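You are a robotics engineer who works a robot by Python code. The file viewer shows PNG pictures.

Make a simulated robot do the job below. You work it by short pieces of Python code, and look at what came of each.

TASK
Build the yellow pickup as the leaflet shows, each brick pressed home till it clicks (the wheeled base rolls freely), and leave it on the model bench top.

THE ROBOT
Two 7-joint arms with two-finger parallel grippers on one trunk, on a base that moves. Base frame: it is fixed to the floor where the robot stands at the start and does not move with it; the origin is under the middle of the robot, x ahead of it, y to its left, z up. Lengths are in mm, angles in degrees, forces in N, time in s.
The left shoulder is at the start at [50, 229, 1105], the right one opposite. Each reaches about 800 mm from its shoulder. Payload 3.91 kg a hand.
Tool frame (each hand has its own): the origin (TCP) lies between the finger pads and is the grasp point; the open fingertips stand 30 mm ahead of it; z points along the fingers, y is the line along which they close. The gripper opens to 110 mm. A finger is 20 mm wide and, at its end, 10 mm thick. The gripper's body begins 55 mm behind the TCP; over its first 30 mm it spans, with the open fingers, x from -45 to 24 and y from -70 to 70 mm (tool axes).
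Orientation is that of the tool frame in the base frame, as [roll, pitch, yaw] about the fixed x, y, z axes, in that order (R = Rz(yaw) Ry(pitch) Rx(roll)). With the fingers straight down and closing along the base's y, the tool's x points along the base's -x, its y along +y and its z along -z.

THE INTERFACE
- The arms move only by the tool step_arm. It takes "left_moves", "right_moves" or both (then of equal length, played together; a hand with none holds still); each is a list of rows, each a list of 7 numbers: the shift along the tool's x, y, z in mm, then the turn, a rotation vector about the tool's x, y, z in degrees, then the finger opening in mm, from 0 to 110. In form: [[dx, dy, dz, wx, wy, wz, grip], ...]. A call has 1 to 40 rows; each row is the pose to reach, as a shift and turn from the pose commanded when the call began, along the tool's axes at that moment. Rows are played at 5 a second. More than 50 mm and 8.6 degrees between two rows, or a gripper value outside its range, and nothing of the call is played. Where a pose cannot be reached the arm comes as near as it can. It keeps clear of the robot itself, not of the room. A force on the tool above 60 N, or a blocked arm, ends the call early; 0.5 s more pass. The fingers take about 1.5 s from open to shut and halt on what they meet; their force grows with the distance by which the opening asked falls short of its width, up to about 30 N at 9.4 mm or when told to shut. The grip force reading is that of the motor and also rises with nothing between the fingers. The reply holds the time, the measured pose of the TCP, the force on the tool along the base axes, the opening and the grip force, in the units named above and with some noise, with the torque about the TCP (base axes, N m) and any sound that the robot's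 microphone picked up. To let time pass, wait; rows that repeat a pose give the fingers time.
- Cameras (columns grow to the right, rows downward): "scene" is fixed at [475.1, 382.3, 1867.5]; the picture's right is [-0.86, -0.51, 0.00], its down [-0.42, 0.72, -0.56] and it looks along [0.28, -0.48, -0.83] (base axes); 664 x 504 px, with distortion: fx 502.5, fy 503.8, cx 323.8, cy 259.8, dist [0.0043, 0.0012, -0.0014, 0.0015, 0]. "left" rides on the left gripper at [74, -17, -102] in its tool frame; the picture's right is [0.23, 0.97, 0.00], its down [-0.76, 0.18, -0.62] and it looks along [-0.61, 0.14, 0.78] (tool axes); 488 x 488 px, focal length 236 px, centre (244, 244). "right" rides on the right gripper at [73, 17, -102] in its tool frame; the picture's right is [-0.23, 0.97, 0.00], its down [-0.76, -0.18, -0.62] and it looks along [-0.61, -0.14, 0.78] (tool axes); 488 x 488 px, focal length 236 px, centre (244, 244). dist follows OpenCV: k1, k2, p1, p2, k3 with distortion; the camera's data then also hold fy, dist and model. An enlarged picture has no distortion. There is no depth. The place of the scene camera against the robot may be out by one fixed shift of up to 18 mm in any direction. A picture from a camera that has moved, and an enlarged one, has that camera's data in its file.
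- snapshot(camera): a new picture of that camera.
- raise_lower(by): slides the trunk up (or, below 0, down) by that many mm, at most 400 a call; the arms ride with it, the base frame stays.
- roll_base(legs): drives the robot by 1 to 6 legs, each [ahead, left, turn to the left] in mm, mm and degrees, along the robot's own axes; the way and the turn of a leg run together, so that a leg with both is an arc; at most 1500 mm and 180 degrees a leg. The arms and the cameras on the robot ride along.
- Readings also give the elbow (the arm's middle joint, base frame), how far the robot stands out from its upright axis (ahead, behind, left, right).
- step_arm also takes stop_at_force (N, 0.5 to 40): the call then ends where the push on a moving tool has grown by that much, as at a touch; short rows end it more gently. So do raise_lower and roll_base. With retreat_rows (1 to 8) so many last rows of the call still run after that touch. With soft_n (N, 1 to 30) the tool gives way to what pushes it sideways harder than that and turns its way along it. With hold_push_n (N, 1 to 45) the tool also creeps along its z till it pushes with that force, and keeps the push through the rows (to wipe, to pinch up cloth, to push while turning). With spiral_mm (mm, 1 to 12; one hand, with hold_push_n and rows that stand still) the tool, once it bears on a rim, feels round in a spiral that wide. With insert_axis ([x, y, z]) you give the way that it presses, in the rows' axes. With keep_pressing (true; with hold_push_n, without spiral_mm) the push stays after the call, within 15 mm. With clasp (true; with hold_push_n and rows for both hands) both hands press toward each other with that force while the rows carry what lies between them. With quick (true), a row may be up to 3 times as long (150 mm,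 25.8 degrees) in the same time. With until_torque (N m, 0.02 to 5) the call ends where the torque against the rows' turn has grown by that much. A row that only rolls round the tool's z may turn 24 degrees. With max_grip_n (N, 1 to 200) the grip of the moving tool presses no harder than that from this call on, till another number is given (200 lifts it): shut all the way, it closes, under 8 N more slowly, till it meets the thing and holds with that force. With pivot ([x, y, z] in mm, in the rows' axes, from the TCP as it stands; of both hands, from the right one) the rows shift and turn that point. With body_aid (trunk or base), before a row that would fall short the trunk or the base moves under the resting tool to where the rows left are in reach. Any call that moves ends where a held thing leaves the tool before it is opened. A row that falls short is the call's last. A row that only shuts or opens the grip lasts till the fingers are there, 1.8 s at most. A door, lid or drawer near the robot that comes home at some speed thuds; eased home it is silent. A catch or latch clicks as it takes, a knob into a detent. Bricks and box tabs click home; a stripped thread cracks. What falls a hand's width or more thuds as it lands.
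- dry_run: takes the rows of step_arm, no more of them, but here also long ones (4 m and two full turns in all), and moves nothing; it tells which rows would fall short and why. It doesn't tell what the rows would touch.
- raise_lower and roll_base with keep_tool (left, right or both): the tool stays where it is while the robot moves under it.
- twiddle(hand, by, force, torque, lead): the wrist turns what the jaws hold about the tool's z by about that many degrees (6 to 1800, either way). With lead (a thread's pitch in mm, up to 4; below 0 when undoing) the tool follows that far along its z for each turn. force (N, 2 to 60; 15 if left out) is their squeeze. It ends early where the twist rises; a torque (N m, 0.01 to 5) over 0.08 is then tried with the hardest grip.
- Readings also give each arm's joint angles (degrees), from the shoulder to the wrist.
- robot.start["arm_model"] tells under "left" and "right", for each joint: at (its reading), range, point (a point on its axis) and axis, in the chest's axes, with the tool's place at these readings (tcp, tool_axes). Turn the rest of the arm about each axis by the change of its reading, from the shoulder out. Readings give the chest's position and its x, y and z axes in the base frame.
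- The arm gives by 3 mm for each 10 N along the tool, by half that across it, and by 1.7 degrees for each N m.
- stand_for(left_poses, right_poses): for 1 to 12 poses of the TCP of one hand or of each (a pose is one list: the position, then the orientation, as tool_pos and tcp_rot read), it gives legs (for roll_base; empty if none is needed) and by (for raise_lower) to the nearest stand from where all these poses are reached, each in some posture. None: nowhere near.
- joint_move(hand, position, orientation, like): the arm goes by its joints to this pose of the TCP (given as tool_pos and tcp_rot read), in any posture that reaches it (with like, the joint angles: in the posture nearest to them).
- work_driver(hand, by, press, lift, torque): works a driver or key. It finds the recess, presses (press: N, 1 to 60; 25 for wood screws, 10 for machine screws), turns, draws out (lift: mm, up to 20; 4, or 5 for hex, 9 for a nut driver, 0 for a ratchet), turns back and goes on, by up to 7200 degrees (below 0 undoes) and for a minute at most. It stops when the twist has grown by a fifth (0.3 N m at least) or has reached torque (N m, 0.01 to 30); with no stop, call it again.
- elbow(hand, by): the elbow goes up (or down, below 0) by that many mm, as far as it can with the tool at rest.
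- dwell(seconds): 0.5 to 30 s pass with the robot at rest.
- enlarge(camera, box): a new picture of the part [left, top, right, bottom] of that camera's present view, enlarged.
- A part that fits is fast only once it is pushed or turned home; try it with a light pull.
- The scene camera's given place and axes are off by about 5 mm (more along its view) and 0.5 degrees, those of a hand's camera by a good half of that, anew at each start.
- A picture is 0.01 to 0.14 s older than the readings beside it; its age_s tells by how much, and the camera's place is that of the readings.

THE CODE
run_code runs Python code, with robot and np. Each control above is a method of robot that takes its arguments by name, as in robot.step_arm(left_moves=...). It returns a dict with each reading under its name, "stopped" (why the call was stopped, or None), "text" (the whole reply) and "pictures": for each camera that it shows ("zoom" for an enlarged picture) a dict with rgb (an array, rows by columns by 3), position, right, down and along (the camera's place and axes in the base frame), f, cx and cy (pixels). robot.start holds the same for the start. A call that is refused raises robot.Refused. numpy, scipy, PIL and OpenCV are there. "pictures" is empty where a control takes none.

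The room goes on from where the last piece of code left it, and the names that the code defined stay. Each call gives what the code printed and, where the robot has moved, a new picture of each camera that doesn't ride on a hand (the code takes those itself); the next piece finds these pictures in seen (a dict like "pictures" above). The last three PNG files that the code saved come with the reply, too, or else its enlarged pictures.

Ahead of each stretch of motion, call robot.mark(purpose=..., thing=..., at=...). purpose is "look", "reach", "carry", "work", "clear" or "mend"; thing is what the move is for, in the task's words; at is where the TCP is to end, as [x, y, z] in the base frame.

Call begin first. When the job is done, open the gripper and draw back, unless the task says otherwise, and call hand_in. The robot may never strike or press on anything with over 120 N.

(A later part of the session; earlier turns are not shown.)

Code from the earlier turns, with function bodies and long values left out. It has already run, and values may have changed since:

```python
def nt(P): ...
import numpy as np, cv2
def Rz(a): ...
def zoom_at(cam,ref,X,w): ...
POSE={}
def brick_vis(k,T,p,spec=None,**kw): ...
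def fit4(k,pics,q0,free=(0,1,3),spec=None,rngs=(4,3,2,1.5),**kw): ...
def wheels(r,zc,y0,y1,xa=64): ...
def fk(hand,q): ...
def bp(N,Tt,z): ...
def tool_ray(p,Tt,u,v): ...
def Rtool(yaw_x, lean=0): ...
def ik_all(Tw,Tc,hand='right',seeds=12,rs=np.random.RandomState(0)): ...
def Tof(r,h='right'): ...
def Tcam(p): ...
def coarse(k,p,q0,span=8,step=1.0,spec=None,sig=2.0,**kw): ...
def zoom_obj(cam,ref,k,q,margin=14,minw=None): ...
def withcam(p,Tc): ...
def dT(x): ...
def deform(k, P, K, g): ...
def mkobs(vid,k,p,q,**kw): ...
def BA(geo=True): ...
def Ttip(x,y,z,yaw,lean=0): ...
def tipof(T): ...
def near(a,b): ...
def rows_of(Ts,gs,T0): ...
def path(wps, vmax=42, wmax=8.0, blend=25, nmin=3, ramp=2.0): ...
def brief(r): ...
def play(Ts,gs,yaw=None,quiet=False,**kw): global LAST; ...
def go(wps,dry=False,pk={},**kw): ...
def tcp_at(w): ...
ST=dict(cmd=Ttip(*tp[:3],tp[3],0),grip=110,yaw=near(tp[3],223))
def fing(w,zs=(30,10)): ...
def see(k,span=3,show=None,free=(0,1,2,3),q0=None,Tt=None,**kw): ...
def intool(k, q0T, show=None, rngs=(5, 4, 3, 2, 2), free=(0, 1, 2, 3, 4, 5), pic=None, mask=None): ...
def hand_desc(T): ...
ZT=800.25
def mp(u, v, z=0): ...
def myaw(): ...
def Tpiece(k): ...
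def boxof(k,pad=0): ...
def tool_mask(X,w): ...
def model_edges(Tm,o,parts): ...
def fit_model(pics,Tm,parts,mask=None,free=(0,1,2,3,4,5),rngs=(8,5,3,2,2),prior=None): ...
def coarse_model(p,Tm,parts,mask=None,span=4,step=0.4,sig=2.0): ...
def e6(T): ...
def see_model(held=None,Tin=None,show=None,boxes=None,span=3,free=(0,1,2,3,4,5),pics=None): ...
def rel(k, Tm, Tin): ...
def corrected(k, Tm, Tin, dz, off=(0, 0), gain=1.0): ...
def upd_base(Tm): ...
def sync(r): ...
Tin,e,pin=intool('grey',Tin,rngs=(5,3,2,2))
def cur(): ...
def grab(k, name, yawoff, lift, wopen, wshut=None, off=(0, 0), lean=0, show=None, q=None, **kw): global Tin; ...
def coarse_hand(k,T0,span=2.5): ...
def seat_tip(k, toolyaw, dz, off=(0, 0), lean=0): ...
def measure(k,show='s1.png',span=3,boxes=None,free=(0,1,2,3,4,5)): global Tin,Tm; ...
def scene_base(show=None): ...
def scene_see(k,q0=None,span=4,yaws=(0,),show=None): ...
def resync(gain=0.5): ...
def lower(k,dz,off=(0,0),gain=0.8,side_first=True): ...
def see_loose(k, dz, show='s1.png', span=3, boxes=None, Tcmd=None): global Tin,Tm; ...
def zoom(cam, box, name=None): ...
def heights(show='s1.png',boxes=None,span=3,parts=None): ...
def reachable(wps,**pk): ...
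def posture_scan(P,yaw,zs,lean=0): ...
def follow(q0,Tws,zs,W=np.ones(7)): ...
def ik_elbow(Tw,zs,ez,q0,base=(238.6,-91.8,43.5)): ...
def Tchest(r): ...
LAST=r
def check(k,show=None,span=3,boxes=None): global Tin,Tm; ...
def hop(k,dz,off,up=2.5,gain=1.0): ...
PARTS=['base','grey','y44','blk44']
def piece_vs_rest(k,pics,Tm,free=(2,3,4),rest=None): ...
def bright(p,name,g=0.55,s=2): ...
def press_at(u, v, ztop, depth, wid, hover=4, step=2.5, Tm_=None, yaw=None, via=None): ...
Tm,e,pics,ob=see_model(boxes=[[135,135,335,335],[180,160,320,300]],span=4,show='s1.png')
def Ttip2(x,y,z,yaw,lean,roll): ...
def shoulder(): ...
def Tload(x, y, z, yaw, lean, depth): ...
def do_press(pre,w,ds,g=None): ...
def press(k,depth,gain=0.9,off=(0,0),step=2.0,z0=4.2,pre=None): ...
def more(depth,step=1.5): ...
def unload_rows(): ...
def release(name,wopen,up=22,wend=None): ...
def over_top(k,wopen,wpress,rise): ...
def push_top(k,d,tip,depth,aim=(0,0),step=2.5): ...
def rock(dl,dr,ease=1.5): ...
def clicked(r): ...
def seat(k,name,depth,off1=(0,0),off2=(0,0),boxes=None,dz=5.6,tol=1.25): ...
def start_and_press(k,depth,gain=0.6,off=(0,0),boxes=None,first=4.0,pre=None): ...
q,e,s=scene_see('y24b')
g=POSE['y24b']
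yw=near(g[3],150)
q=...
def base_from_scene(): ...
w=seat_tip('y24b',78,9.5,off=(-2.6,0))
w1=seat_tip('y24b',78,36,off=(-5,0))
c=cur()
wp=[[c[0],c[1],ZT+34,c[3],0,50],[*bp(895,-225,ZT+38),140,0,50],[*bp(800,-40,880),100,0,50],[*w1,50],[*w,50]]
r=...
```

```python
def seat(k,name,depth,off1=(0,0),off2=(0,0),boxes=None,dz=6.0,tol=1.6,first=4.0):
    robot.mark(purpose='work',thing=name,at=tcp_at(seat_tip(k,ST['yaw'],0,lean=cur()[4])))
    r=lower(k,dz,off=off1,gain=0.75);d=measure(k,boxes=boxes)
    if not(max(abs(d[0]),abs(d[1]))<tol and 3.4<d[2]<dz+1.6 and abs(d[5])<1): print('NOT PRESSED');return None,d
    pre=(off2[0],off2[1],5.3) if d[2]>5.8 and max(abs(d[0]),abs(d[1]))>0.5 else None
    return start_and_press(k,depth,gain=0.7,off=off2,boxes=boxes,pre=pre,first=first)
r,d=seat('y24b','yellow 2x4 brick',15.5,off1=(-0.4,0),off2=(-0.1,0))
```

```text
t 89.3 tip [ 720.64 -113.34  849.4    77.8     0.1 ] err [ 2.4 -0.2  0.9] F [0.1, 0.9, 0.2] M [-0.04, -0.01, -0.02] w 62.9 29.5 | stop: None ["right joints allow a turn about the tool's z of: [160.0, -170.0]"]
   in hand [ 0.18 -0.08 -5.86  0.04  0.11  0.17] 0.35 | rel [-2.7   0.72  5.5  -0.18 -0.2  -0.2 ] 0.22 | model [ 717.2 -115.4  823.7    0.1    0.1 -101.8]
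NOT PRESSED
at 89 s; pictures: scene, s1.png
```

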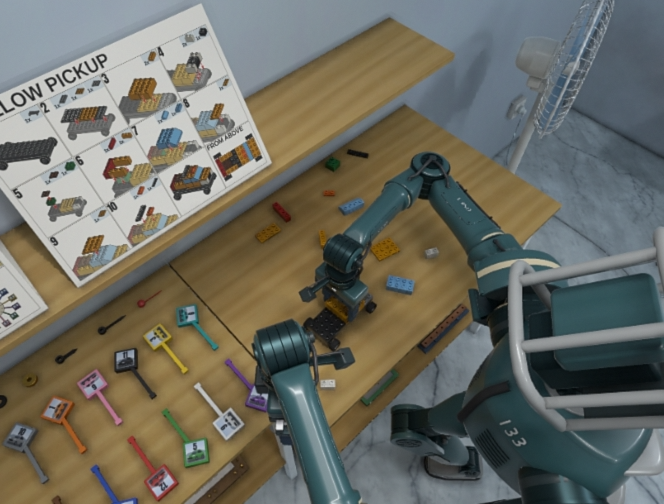

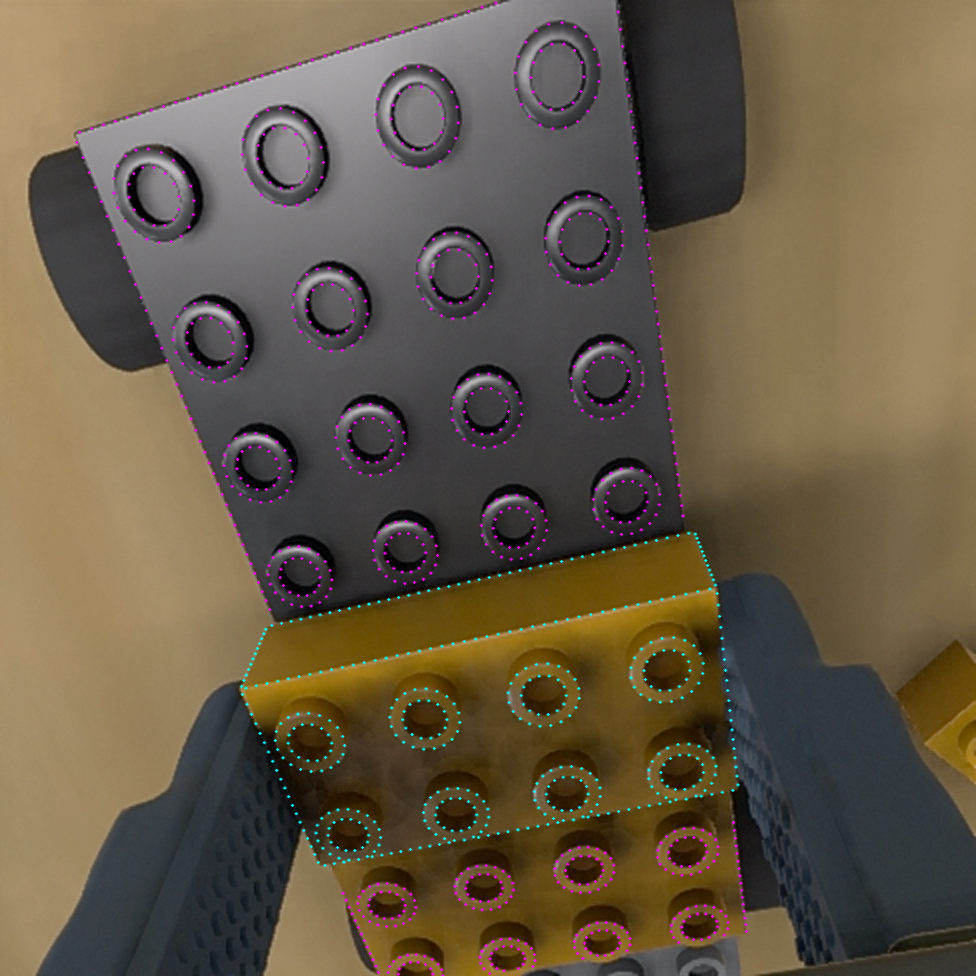

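```python
def slide_in(k,off,gain=(0.9,0.65),dz=5.2,first=4.0,per=0.45):
    d=e6(rel(k,Tm,Tin));tgt=(d[0]+gain[0]*(off[0]-d[0]),d[1]+gain[1]*(off[1]-d[1]))
    w=corrected(k,Tm,Tin,dz,off=tgt,gain=1.0);c=cur();w[3]=c[3]+0.7*(w[3]-c[3])
    N=int(max(1,np.ceil(np.linalg.norm(w[:2]-c[:2])/per),np.ceil(abs(w[2]-c[2])/1.5)))
    P=[Ttip(*(c+(w-c)*(i+1)/N)) for i in range(N)]
    w2=w.copy();w2[2]+=4.2-dz
    return do_press(P,w2,[0,1.0,2.4,first])
def finish(k,depth,boxes=None,first=4.0):
    d=check(k,'s1.png',boxes=boxes);r=LAST
    if clicked(r): return r,d
    if max(abs(d[0]),abs(d[1]))<0.6 and d[2]<4.0:
        r=more(depth-first,step=2.2);d=check(k,'s1.png',boxes=boxes)
    else: print('NOT STARTED')
    return r,d
r=slide_in('y24b',(0,0));r,d=finish('y24b',15.5)
```

```text
t 91.5 tip [ 719.22 -115.5   849.3    77.9    -0.2 ] err [ 1.8 -0.2  6.1] F [1.4, -0.9, 12.0] M [0.06, 0.15, 0.06] w 62.9 30.2 | stop: None ["right joints allow a turn about the tool's z of: [160.0, -170.0]"]
   in hand [ 0.12 -0.12 -5.91  0.01  0.21  0.18] rel [-0.14  1.08  4.19 -0.13 -0.16 -0.14] 0.21
NOT STARTED
at 92 s; pictures: scene, s1.png
```

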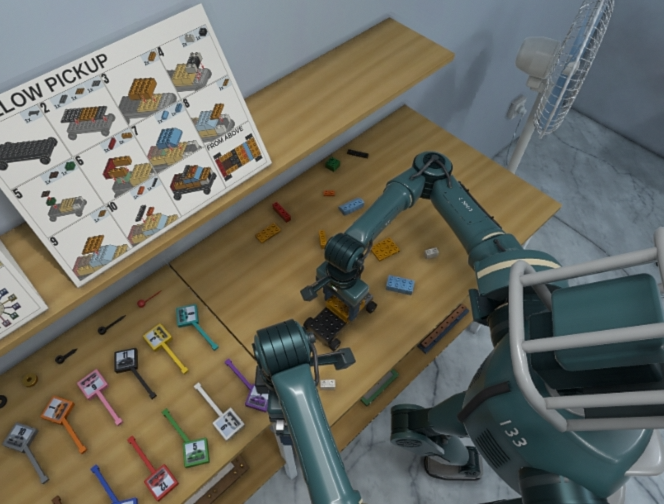

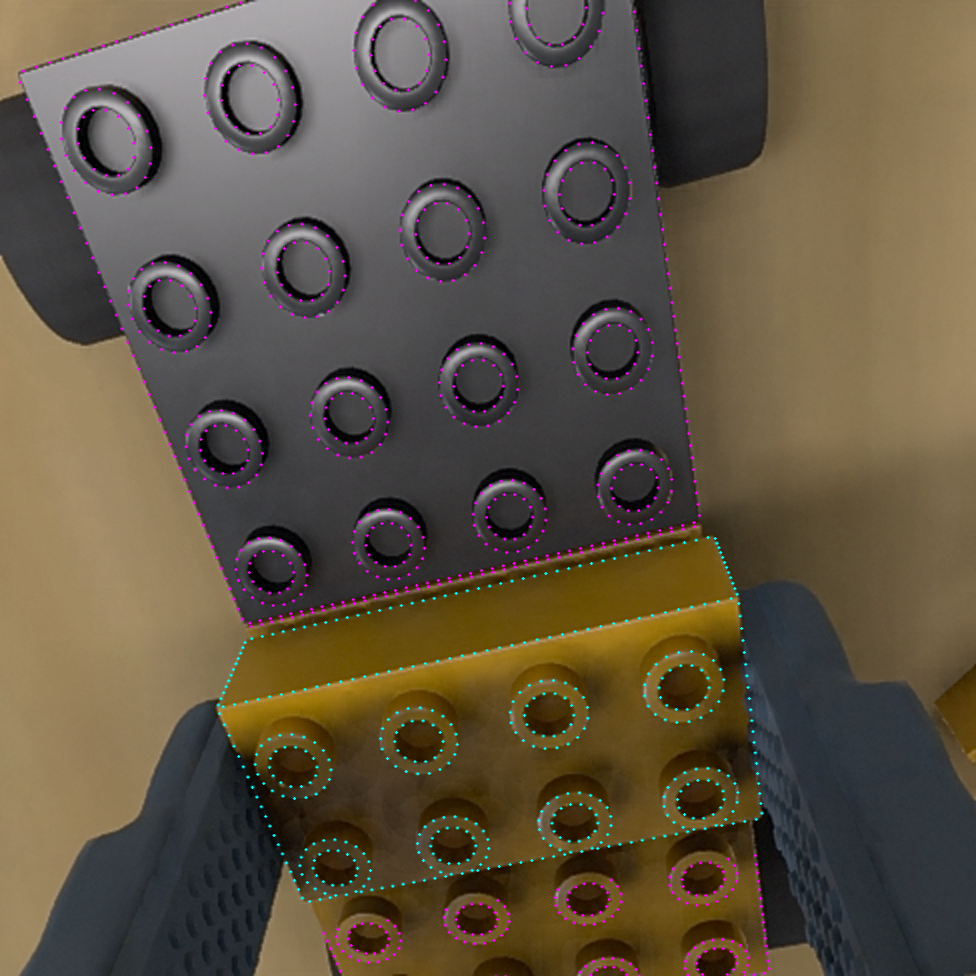

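```python
def nudge(k,d,extra=0.4,first=4.0):
    w,d0=ST['press'];dy=-(d[1]+np.sign(d[1])*extra);s=Rz(myaw()-180)[:2,1]*dy;F=LAST['right_wrist_force'][2]
    dl=d0-max(0,F-4)/2.6;w2=w.copy();w2[:2]+=s
    P=[Ttip(w[0]+a*s[0],w[1]+a*s[1],w[2]-dl,w[3],w[4]) for a in (0.1,0.4,0.7,1)]
    return do_press(P,w2,[dl+1.2,max(first,dl+2.5)])
r=nudge('y24b',d);r,d=finish('y24b',15.5)
```

```text
t 93.1 tip [ 717.34 -113.77  848.3    78.     -0.3 ] err [1.3 1.2 5.1] F [-0.2, -0.4, 9.1] M [0.01, -0.03, 0.01] w 62.9 30.3 | stop: None ["right joints allow a turn about the tool's z of: [160.0, -170.0]"]
   in hand [ 0.06 -0.08 -5.94  0.06  0.26  0.16] rel [-0.03  0.11  3.39  0.03 -0.16  0.06] 0.21
t 94.4 tip [ 718.84 -114.88  842.9    77.9     0.1 ] err [ 2.5  0.2 11.2] F [1.8, -0.5, 24.2] M [-0.1, -0.02, 0.06] w 62.9 29.9 | stop: None ["right joints allow a turn about the tool's z of: [160.0, -170.0]", 'heard: click']
   in hand [-0.03 -0.05 -6.06  0.12  0.3   0.12] rel [ 0.03  0.05  0.02  0.06 -0.56  0.04] 0.21
at 95 s; pictures: scene, s1.png
```

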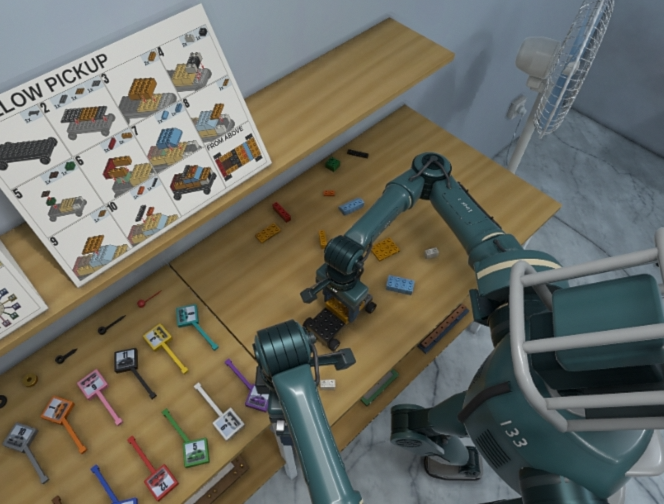

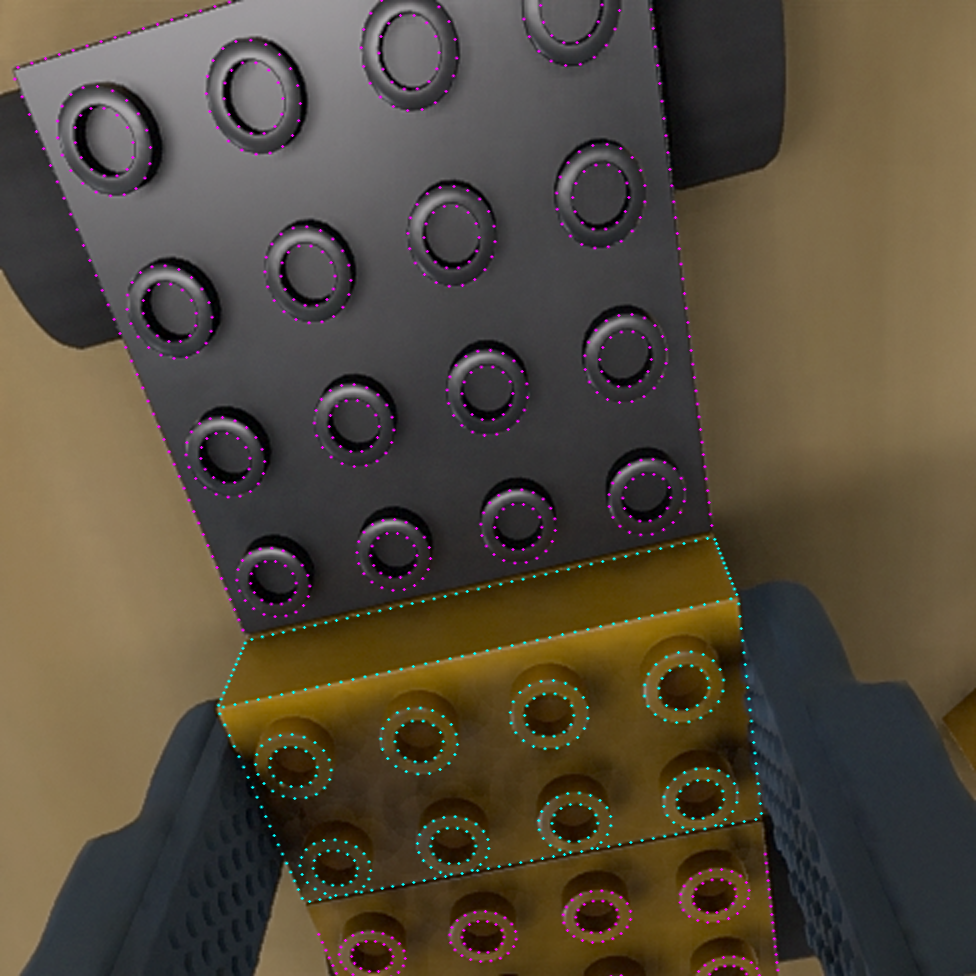

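```python
PARTS.append('y24b')
r=release('yellow 2x4 brick',75,up=26)
q,e,s=scene_see('whA');print((q-POSE['whA']).round(1),s)
g=POSE['whA'];yw=near(g[3]+180,40)
wp=[[*bp(680,170,868),52,0,50],[g[0],g[1],ZT+36,yw,0,32]]
Ts,gs,yaw=path(wp,blend=60,vmax=34);N=len(Ts)
sm=lambda a:0.5-0.5*np.cos(np.pi*min(1,a))
Lrows=[[80*sm((i+1)/(N-2)),75*sm((i+1)/(N-2)),0,0,0,0,110] for i in range(N)]
tx=robot.dry_run(right_moves=rows_of(Ts,gs,ST['cmd']),left_moves=Lrows)['text'];print(N,tx)
if 'every row is in reach' in tx:
    robot.mark(purpose='reach',thing='white 1x2 brick',at=tcp_at([g[0],g[1],ZT+7,yw,0]))
    r=play(Ts,gs,yaw,left_moves=Lrows);resync();print(nt(np.array(r['left_tool_pos'])),r['right_joint angles'])
    q,p=see('whA',show='s1.png',span=5)
```

```text
t 96.2 tip [ 717.09 -115.97  867.6    77.9     0.1 ] err [ 1.1 -0.8  0.6] F [-0.2, 0.5, -0.4] M [0.04, -0.01, -0.03] w 75.4 0.0 | stop: None ["right joints allow a turn about the tool's z of: [160.0, -170.0]"]
[-0.  0.  0. -0.] 7.0825068404814
8 every row is in reach
t 98.5 tip [658.12  43.77 839.5   31.9   -0.1 ] err [-0.3  1.3  3.2] F [-0.6, 0.1, -0.2] M [-0.02, -0.02, -0.02] w 32.0 0.0 | stop: None ["left joints allow a turn about the tool's z of: [70.0, -310.0]", "right joints allow a turn about the tool's z of: [100.0, -240.0]"]
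(466.3, 348.0, 1080.3) [81.8, 37.5, -80.5, 114.9, -94.1, 96.7, 74.6]
  see whA [ 659.01   44.27  798.9  -147.9 ] moved [ 0.62  1.88 -1.33  0.1 ] e 0.37
at 99 s; pictures: scene, s1.png
```

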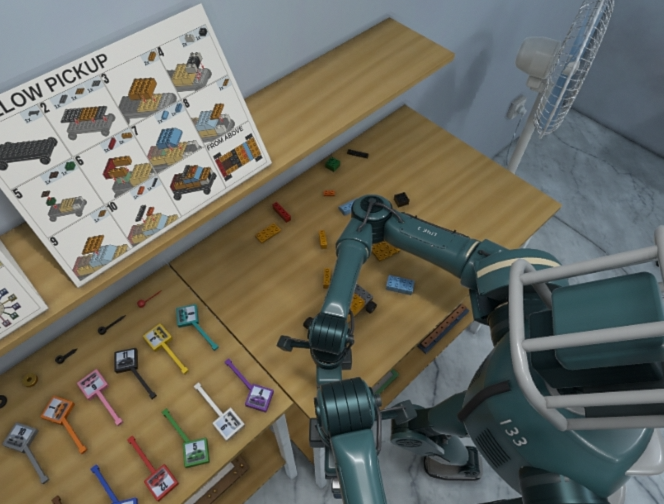

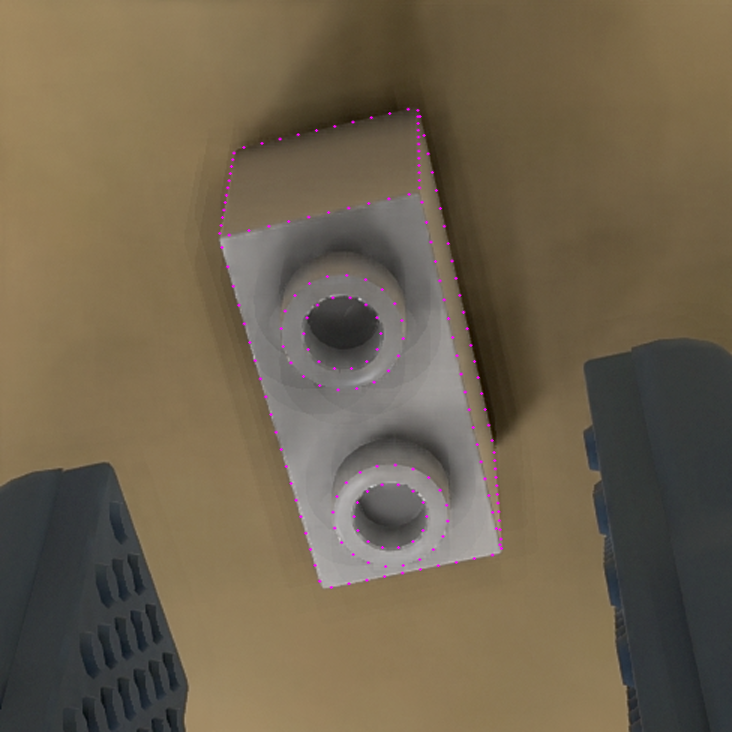

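```python
r=grab('whA','white 1x2 brick',180,8,28,wshut=2,q=q)
POSE['base'][[0,1]]=717.0,-115.6
w=seat_tip('whA',78,10,off=(3,0));w1=seat_tip('whA',78,34,off=(5,-3));c=cur();print(w)
wp=[[c[0],c[1],ZT+40,c[3],0,2],[*bp(660,150,882),52,0,2],[*w1,2],[*w,2]]
if 12<r['right_grip_width']<18 and reachable(wp,blend=22):
    robot.mark(purpose='carry',thing='white 1x2 brick',at=tcp_at(w))
    r=go(wp,pk=dict(blend=22,vmax=36,ramp=2.8));resync()
    d=measure('whA',span=5);upd_base(Tm)
```

```text
t 100.1 tip [659.12  44.37 805.8   31.9   -0.1 ] err [ 0.1  0.  -1.1] F [-0.4, -0.3, 0.4] M [0.01, 0.0, 0.02] w 14.4 30.2 | stop: None ["right joints allow a turn about the tool's z of: [100.0, -240.0]"]
   gripped [   0.24   -0.14   -5.51    0.15   -0.1  -179.77] 0.31
[ 679.2899681  -176.2751112   854.18462537   77.66501765    0.        ]
t 102.8 tip [ 678.89 -176.66  853.5    77.4    -0.3 ] err [-0.5 -0.5 -0.7] F [0.4, 0.7, -0.3] M [0.01, 0.03, 0.06] w 14.4 30.0 | stop: None ["right joints allow a turn about the tool's z of: [170.0, -170.0]"]
   rows 11 q [78.4, 85.2, -74.5, 135.7, -87.9, 93.2, 2.8] elbow (715.9, -282.2, 1052.6)
   in hand [   0.38   -0.19   -5.37    0.27   -0.   -179.81] 0.29 | rel [ 4.51 -1.36  9.07  0.44  0.46 -0.28] 0.21 | model [ 718.1 -114.5  825.4   -0.2   -0.5 -101.9]
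at 103 s; pictures: scene, hand.png, s1.png
```

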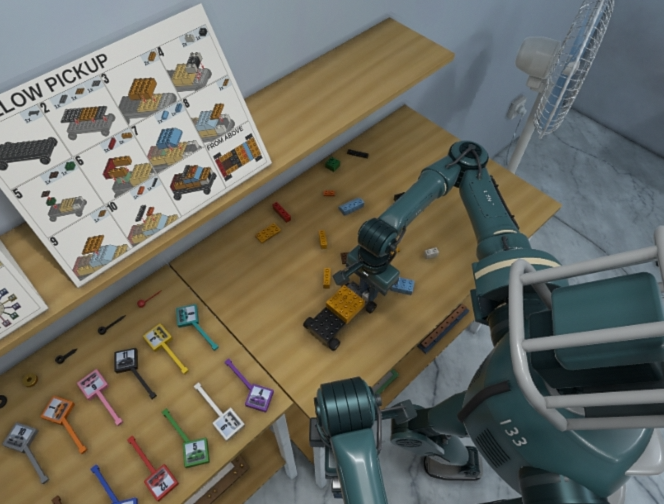

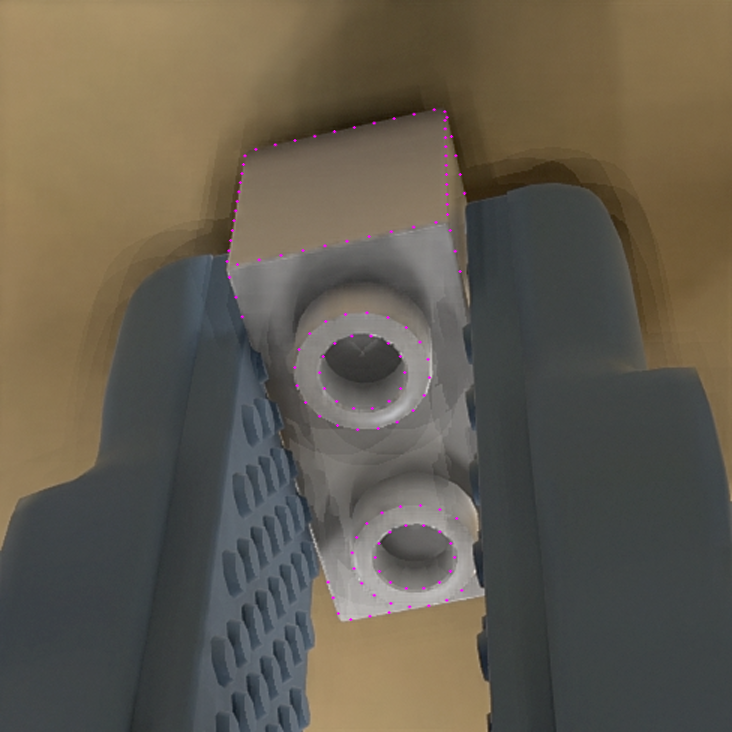

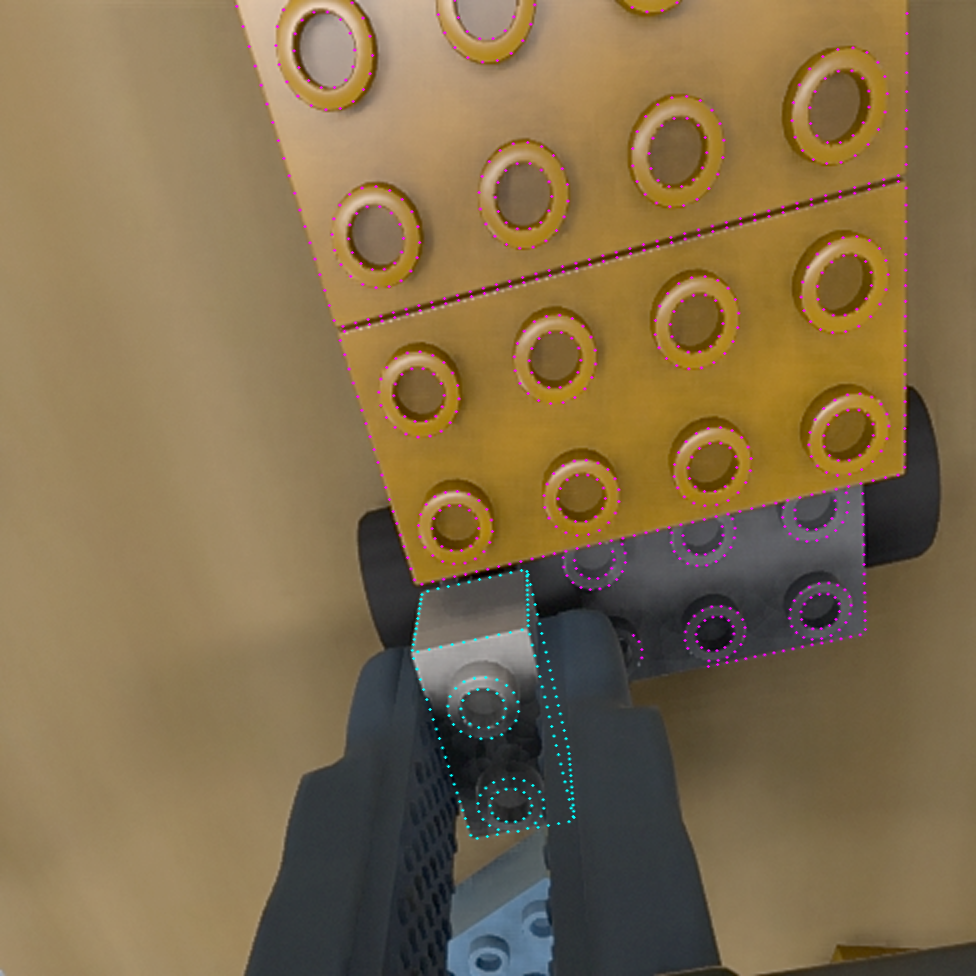

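```python
def creep(k,off,dz,gain=(0.85,0.75),per=0.9):
    d=e6(rel(k,Tm,Tin));tgt=(d[0]+gain[0]*(off[0]-d[0]),d[1]+gain[1]*(off[1]-d[1]))
    w=corrected(k,Tm,Tin,dz,off=tgt,gain=1.0);c=cur();w[3]=c[3]+0.8*(w[3]-c[3])
    N=int(max(3,np.ceil(np.linalg.norm(w[:2]-c[:2])/per),np.ceil(abs(w[2]-c[2])/2.5)))
    v=np.minimum(1,(N-np.arange(N)-0.3)/2);a=np.cumsum(v)/v.sum()
    return play([Ttip(*(c+(w-c)*x)) for x in a],[ST['grip']]*N,w[3])
robot.mark(purpose='work',thing='white 1x2 brick',at=tcp_at(seat_tip('whA',78,0)))
r=creep('whA',(0.5,0),6.0);d=measure('whA')
```

```text
t 103.8 tip [ 682.1  -173.01  850.9    77.9    -0.4 ] err [1.3 0.2 0.1] F [0.7, -0.4, -0.1] M [-0.01, -0.02, 0.0] w 14.4 29.9 | stop: None ["right joints allow a turn about the tool's z of: [170.0, -170.0]"]
   in hand [   0.45   -0.25   -5.3     0.33    0.05 -179.82] 0.27 | rel [0.48 1.08 6.38 0.41 0.48 0.14] 0.21 | model [ 716.9 -114.9  825.2   -0.1   -0.4 -102.1]
at 104 s; pictures: scene, s1.png
```

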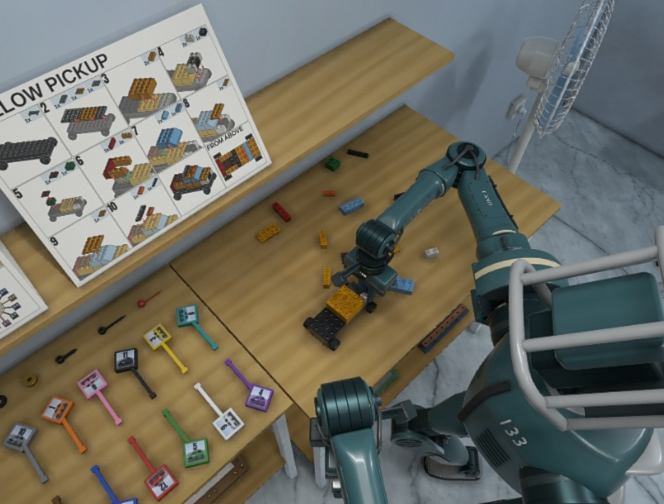

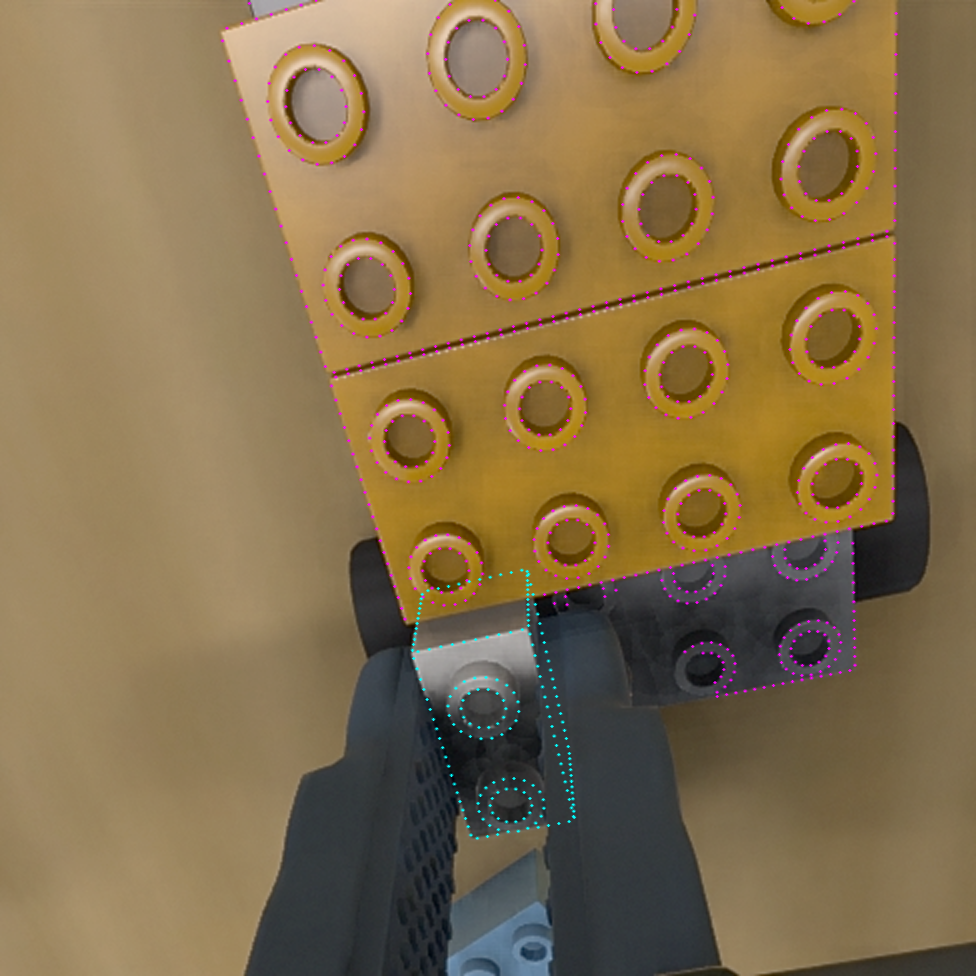

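```python
def land(k,off=(0,0),first=4.0,gx=0.7,ybias=0.35):
    d=e6(rel(k,Tm,Tin));dy=off[1]-d[1];tgt=(d[0]+gx*(off[0]-d[0]),d[1]+(dy if dy<0 else 0.8*dy)-ybias)
    w=corrected(k,Tm,Tin,4.2,off=tgt,gain=1.0);c=cur();w[3]=c[3]+0.7*(w[3]-c[3])
    N=int(max(2,np.ceil(np.linalg.norm(w[:2]-c[:2])/0.55),np.ceil(abs(w[2]-c[2])/1.3)))
    P=[]
    for i in range(N):
        a=(i+1)/N;x=c+(w-c)*a;x[2]=c[2]+(w[2]+0.5-c[2])*a;P.append(Ttip(*x))
    return do_press(P,w,[0.6,2.0,first])
r=land('whA',off=(0.05,0),first=3.5);r,d=finish('whA',9,first=3.5)
```

```text
t 105.4 tip [ 679.67 -173.11  844.8    77.9    -0.2 ] err [ 0.1 -0.4 -0.3] F [1.5, -0.9, 4.3] M [-0.02, -0.06, -0.02] w 14.4 30.3 | stop: None ["right joints allow a turn about the tool's z of: [170.0, -170.0]"]
   in hand [   0.11   -0.17   -5.51    0.14   -0.42 -179.62] rel [ 0.1   0.07  2.1   0.21 -0.2   0.4 ] 0.21
t 106.4 tip [ 681.01 -172.35  843.     77.9    -0.1 ] err [1.4 0.4 3.4] F [2.0, -0.3, 13.5] M [-0.06, 0.1, 0.03] w 14.4 29.8 | stop: None ["right joints allow a turn about the tool's z of: [170.0, -170.0]", 'heard: click']
   in hand [  -0.24    0.05   -5.97   -0.18   -0.6  -179.67] rel [ 0.45 -0.1  -0.49 -0.11 -0.37  0.38] 0.21
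at 106 s; pictures: scene, s1.png
```

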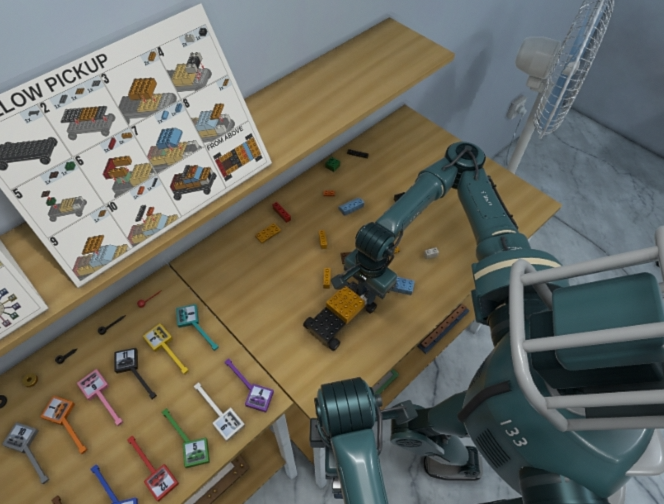

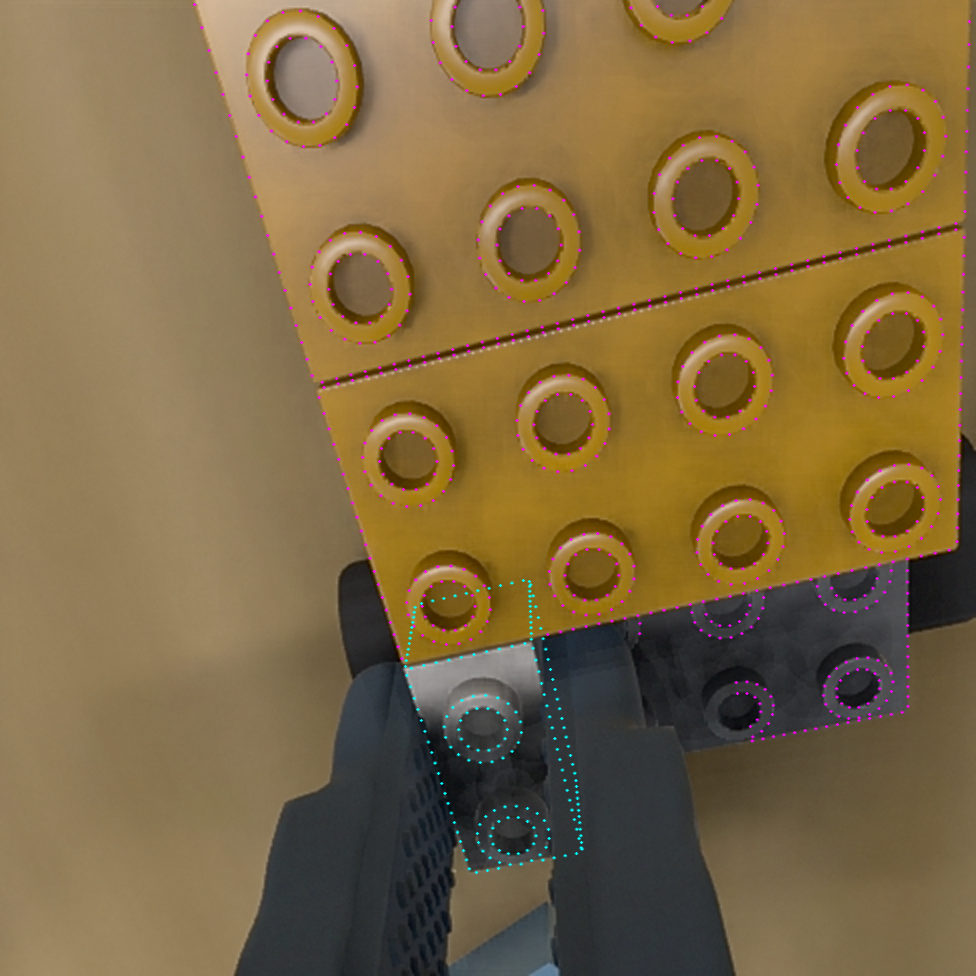

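```python
PARTS.append('whA')
r=release('white 1x2 brick',24,up=25)
q,e,s=scene_see('whB');print((q-POSE['whB']).round(1),s)
g=POSE['whB'];yw=near(g[3]+180,40)
wp=[[*bp(728,-100,866),62,0,30],[g[0],g[1],ZT+36,yw,0,30]]
if reachable(wp+[[g[0],g[1],ZT+6,yw,0,30]],blend=80):
    robot.mark(purpose='reach',thing='white 1x2 brick',at=tcp_at([g[0],g[1],ZT+7,yw,0]))
    r=go(wp,pk=dict(blend=80,vmax=34));resync()
    q,p=see('whB',show='s1.png',span=5)
```

```text
t 108.1 tip [ 680.01 -172.45  868.2    77.9    -0.1 ] err [ 0.6  0.3 -1.4] F [-0.4, -0.3, 0.0] M [-0.01, 0.0, 0.02] w 24.6 0.0 | stop: None ["right joints allow a turn about the tool's z of: [160.0, -170.0]"]
[-0.   0.   0.  -0.1] 6.975382590284723
t 110.5 tip [ 607.59 -391.69  835.6    46.5    -0.  ] err [ 1.8 -0.8 -0.6] F [-0.3, 0.3, -0.7] M [0.01, 0.02, -0.01] w 29.5 0.1 | stop: None ["right joints allow a turn about the tool's z of: [190.0, -150.0]"]
   rows 10 q [81.0, 138.2, -86.9, 138.5, -87.5, 83.0, -16.2] elbow (472.4, -409.3, 1093.3)
  see whB [ 607.23 -388.87  800.53 -133.22] moved [1.35 2.18 0.29 0.11] e 0.4
at 111 s; pictures: scene, s1.png
```

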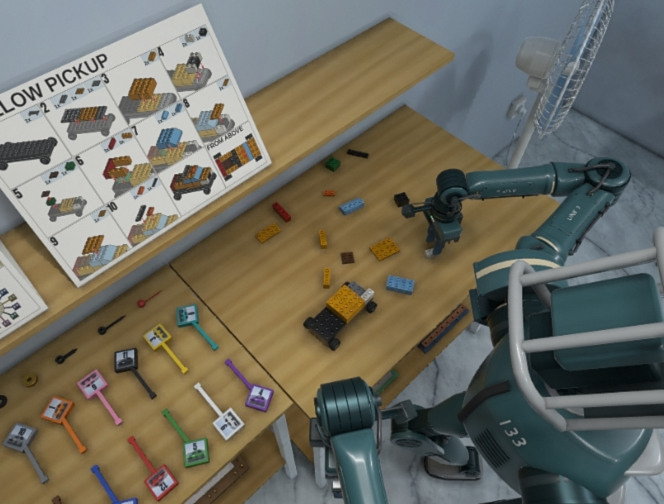

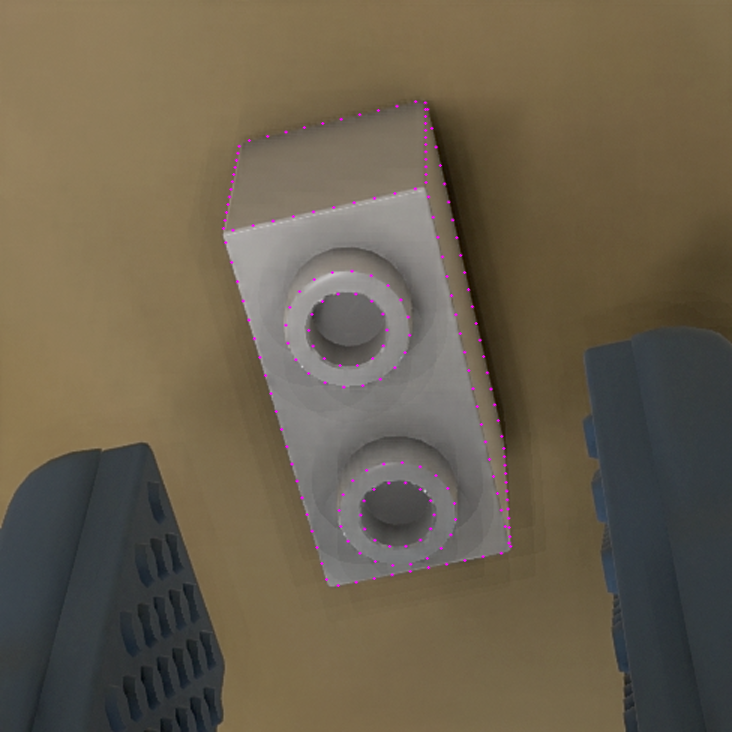

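```python
r=grab('whB','white 1x2 brick',180,8.5,27,wshut=2,q=q)
base_from_scene()
w=seat_tip('whB',78,9.5,off=(3,0));w1=seat_tip('whB',78,22,off=(24,2));c=cur();print(w)
wp=[[c[0],c[1],ZT+42,c[3],0,2],[*bp(742,-90,872),66,0,2],[*w1,2],[*w,2]]
if 12<r['right_grip_width']<18 and reachable(wp,blend=25):
    robot.mark(purpose='carry',thing='white 1x2 brick',at=tcp_at(w))
    r=go(wp,pk=dict(blend=25,vmax=34,ramp=3));resync()
    d=measure('whB',span=5);upd_base(Tm)
    if 0.3<d[0]<6 and abs(d[1])<4 and 7<d[2]<13:
        robot.mark(purpose='work',thing='white 1x2 brick',at=tcp_at(seat_tip('whB',78,0)))
        r=creep('whB',(0.5,0),6.0,gain=(0.85,0.6));d=measure('whB')
```

```text
t 112.1 tip [ 607.16 -387.36  810.1    47.      0.  ] err [-0.   1.5  1.1] F [0.2, 0.1, 0.5] M [0.0, 0.02, -0.02] w 14.6 30.1 | stop: None ["right joints allow a turn about the tool's z of: [180.0, -150.0]"]
   gripped [  -0.83   -0.18   -9.64    0.32   -0.31 -179.65] 0.39
   scene base [ 716.94 -117.92 -102.24] was [ 718.11 -114.54 -101.86] 0.19
[ 727.18797503 -185.04254374  857.81207251   77.40887714    0.        ]
t 114.8 tip [ 727.11 -183.67  858.     77.     -0.1 ] err [-0.2  1.3  0.2] F [0.0, -0.3, -0.3] M [-0.01, 0.0, 0.02] w 14.6 30.3 | stop: None ["right joints allow a turn about the tool's z of: [170.0, -160.0]"]
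   rows 12 q [78.0, 83.2, -73.5, 125.8, -88.8, 94.4, -4.9] elbow (718.9, -274.4, 1056.5)
   in hand [  -0.67   -0.24   -9.49    0.4    -0.08 -179.71] 0.32 | rel [ 1.79  0.33 10.89  0.84  0.24 -0.32] 0.21 | model [ 716.8 -115.8  824.    -0.4   -0.3 -102. ]
t 115.9 tip [ 726.82 -184.59  853.6    77.6    -0.1 ] err [-0.5 -1.3  0.6] F [0.1, -0.2, 0.4] M [-0.01, -0.02, -0.01] w 14.6 29.8 | stop: None ["right joints allow a turn about the tool's z of: [170.0, -160.0]"]
   in hand [  -0.6    -0.24   -9.51    0.42    0.1  -179.83] 0.32 | rel [ 0.88 -0.19  6.46  0.91  0.46  0.03] 0.21 | model [ 717.5 -115.5  823.5   -0.5   -0.4 -102.2]
at 116 s; pictures: scene, hand.png, s1.png
```

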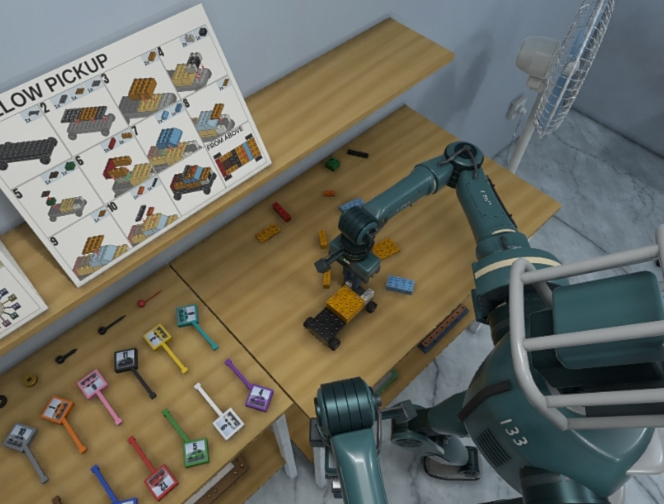

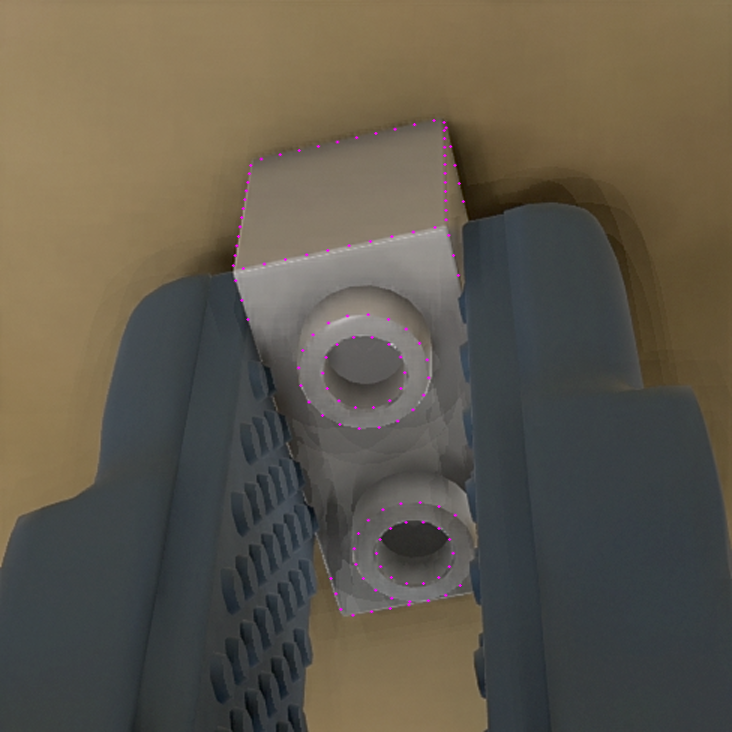

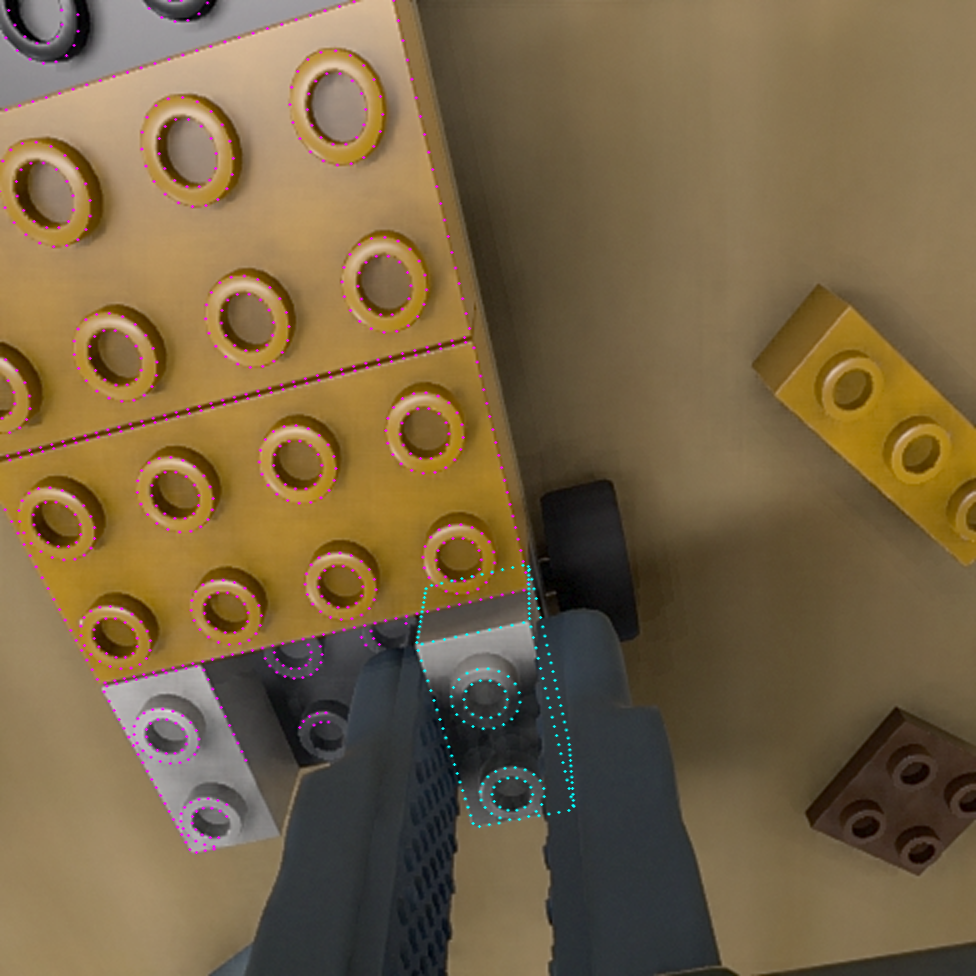

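```python
r=land('whB',off=(0.05,0.1),first=3.5,ybias=0.2);r,d=finish('whB',8.5,first=3.5)
```

```text
t 117.1 tip [ 727.69 -182.08  851.8    77.5    -0.3 ] err [0.2 0.5 4.5] F [0.8, 0.2, 8.5] M [0.05, -0.11, -0.02] w 14.6 29.9 | stop: None ["right joints allow a turn about the tool's z of: [170.0, -160.0]"]
   in hand [  -0.82   -0.21   -9.75    0.48   -0.07 -179.78] rel [ 1.32  0.03  4.32  0.97  0.5  -0.02] 0.21
NOT STARTED
at 117 s; pictures: scene, s1.png
```

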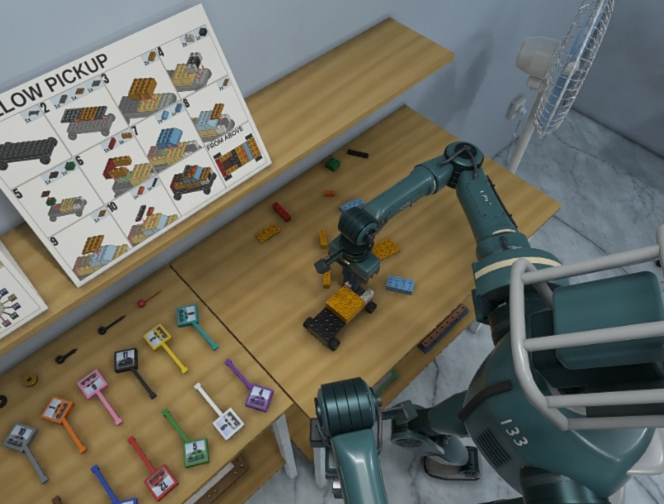

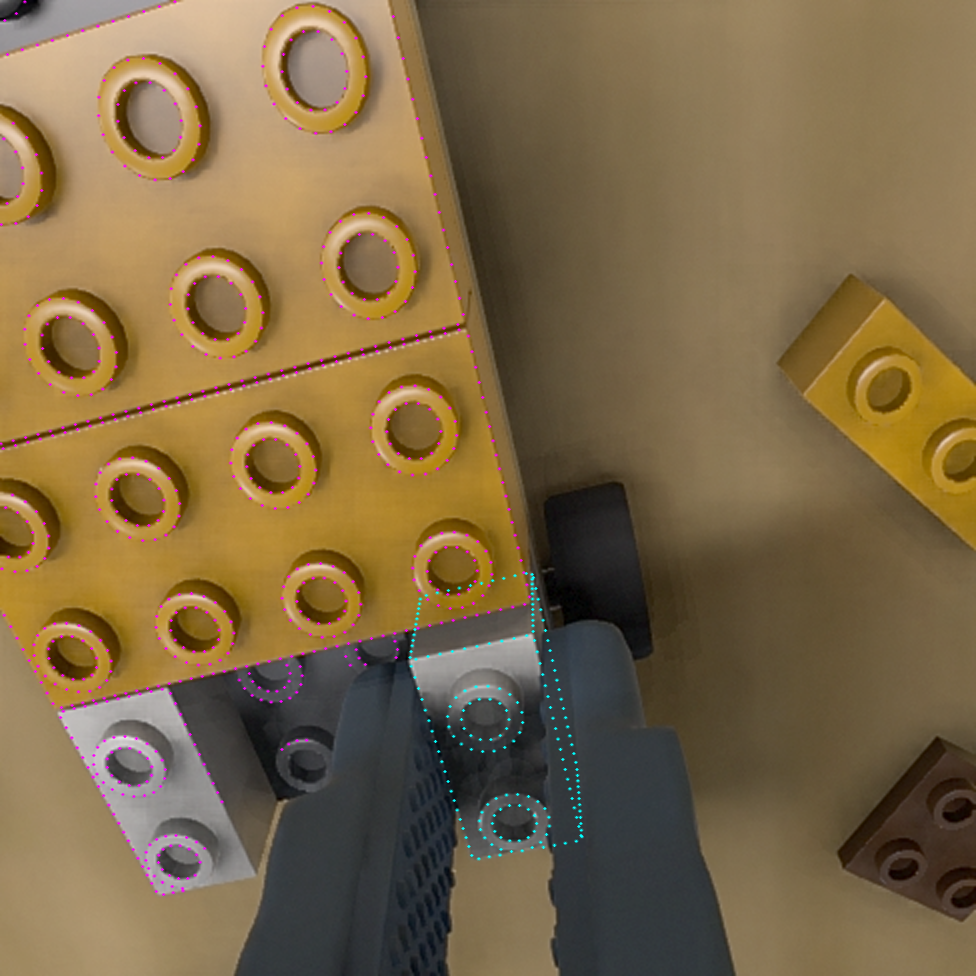

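```python
def reland(k,d,off,first=3.5,up=1.3,per=0.5):
    w,d0=ST['press'];F=LAST['right_wrist_force'][2];z=w[2]-d0+max(F,0)/2.6
    s=Rz(myaw()-180)[:2,:2]@(np.array(off)-d[:2]);N=int(max(2,np.ceil(np.linalg.norm(s)/per)))
    P=[Ttip(w[0],w[1],z+up+0.6,w[3],w[4])]+[Ttip(w[0]+s[0]*(i+1)/N,w[1]+s[1]*(i+1)/N,z+up-(up-0.3)*max(0,i+2-N)*0.6,w[3],w[4]) for i in range(N)]
    w2=np.r_[w[:2]+s,z,w[3:5]]
    return do_press(P,w2,[0.6,2.0,first])
r=reland('whB',d,(-0.6,0));r,d=finish('whB',8.5,first=3.5)
```

```text
t 119.1 tip [ 727.3  -180.01  852.     77.7    -0.4 ] err [-0.5  0.6  5. ] F [-2.0, 0.1, 11.8] M [0.19, 0.04, 0.02] w 14.6 29.9 | stop: None ["right joints allow a turn about the tool's z of: [170.0, -160.0]"]
   in hand [  -0.76   -0.23   -9.62    0.47   -0.11 -179.8 ] rel [ 0.64 -1.83  4.28  0.72  0.69 -0.  ] 0.3
NOT STARTED
at 119 s; pictures: scene, s1.png
```

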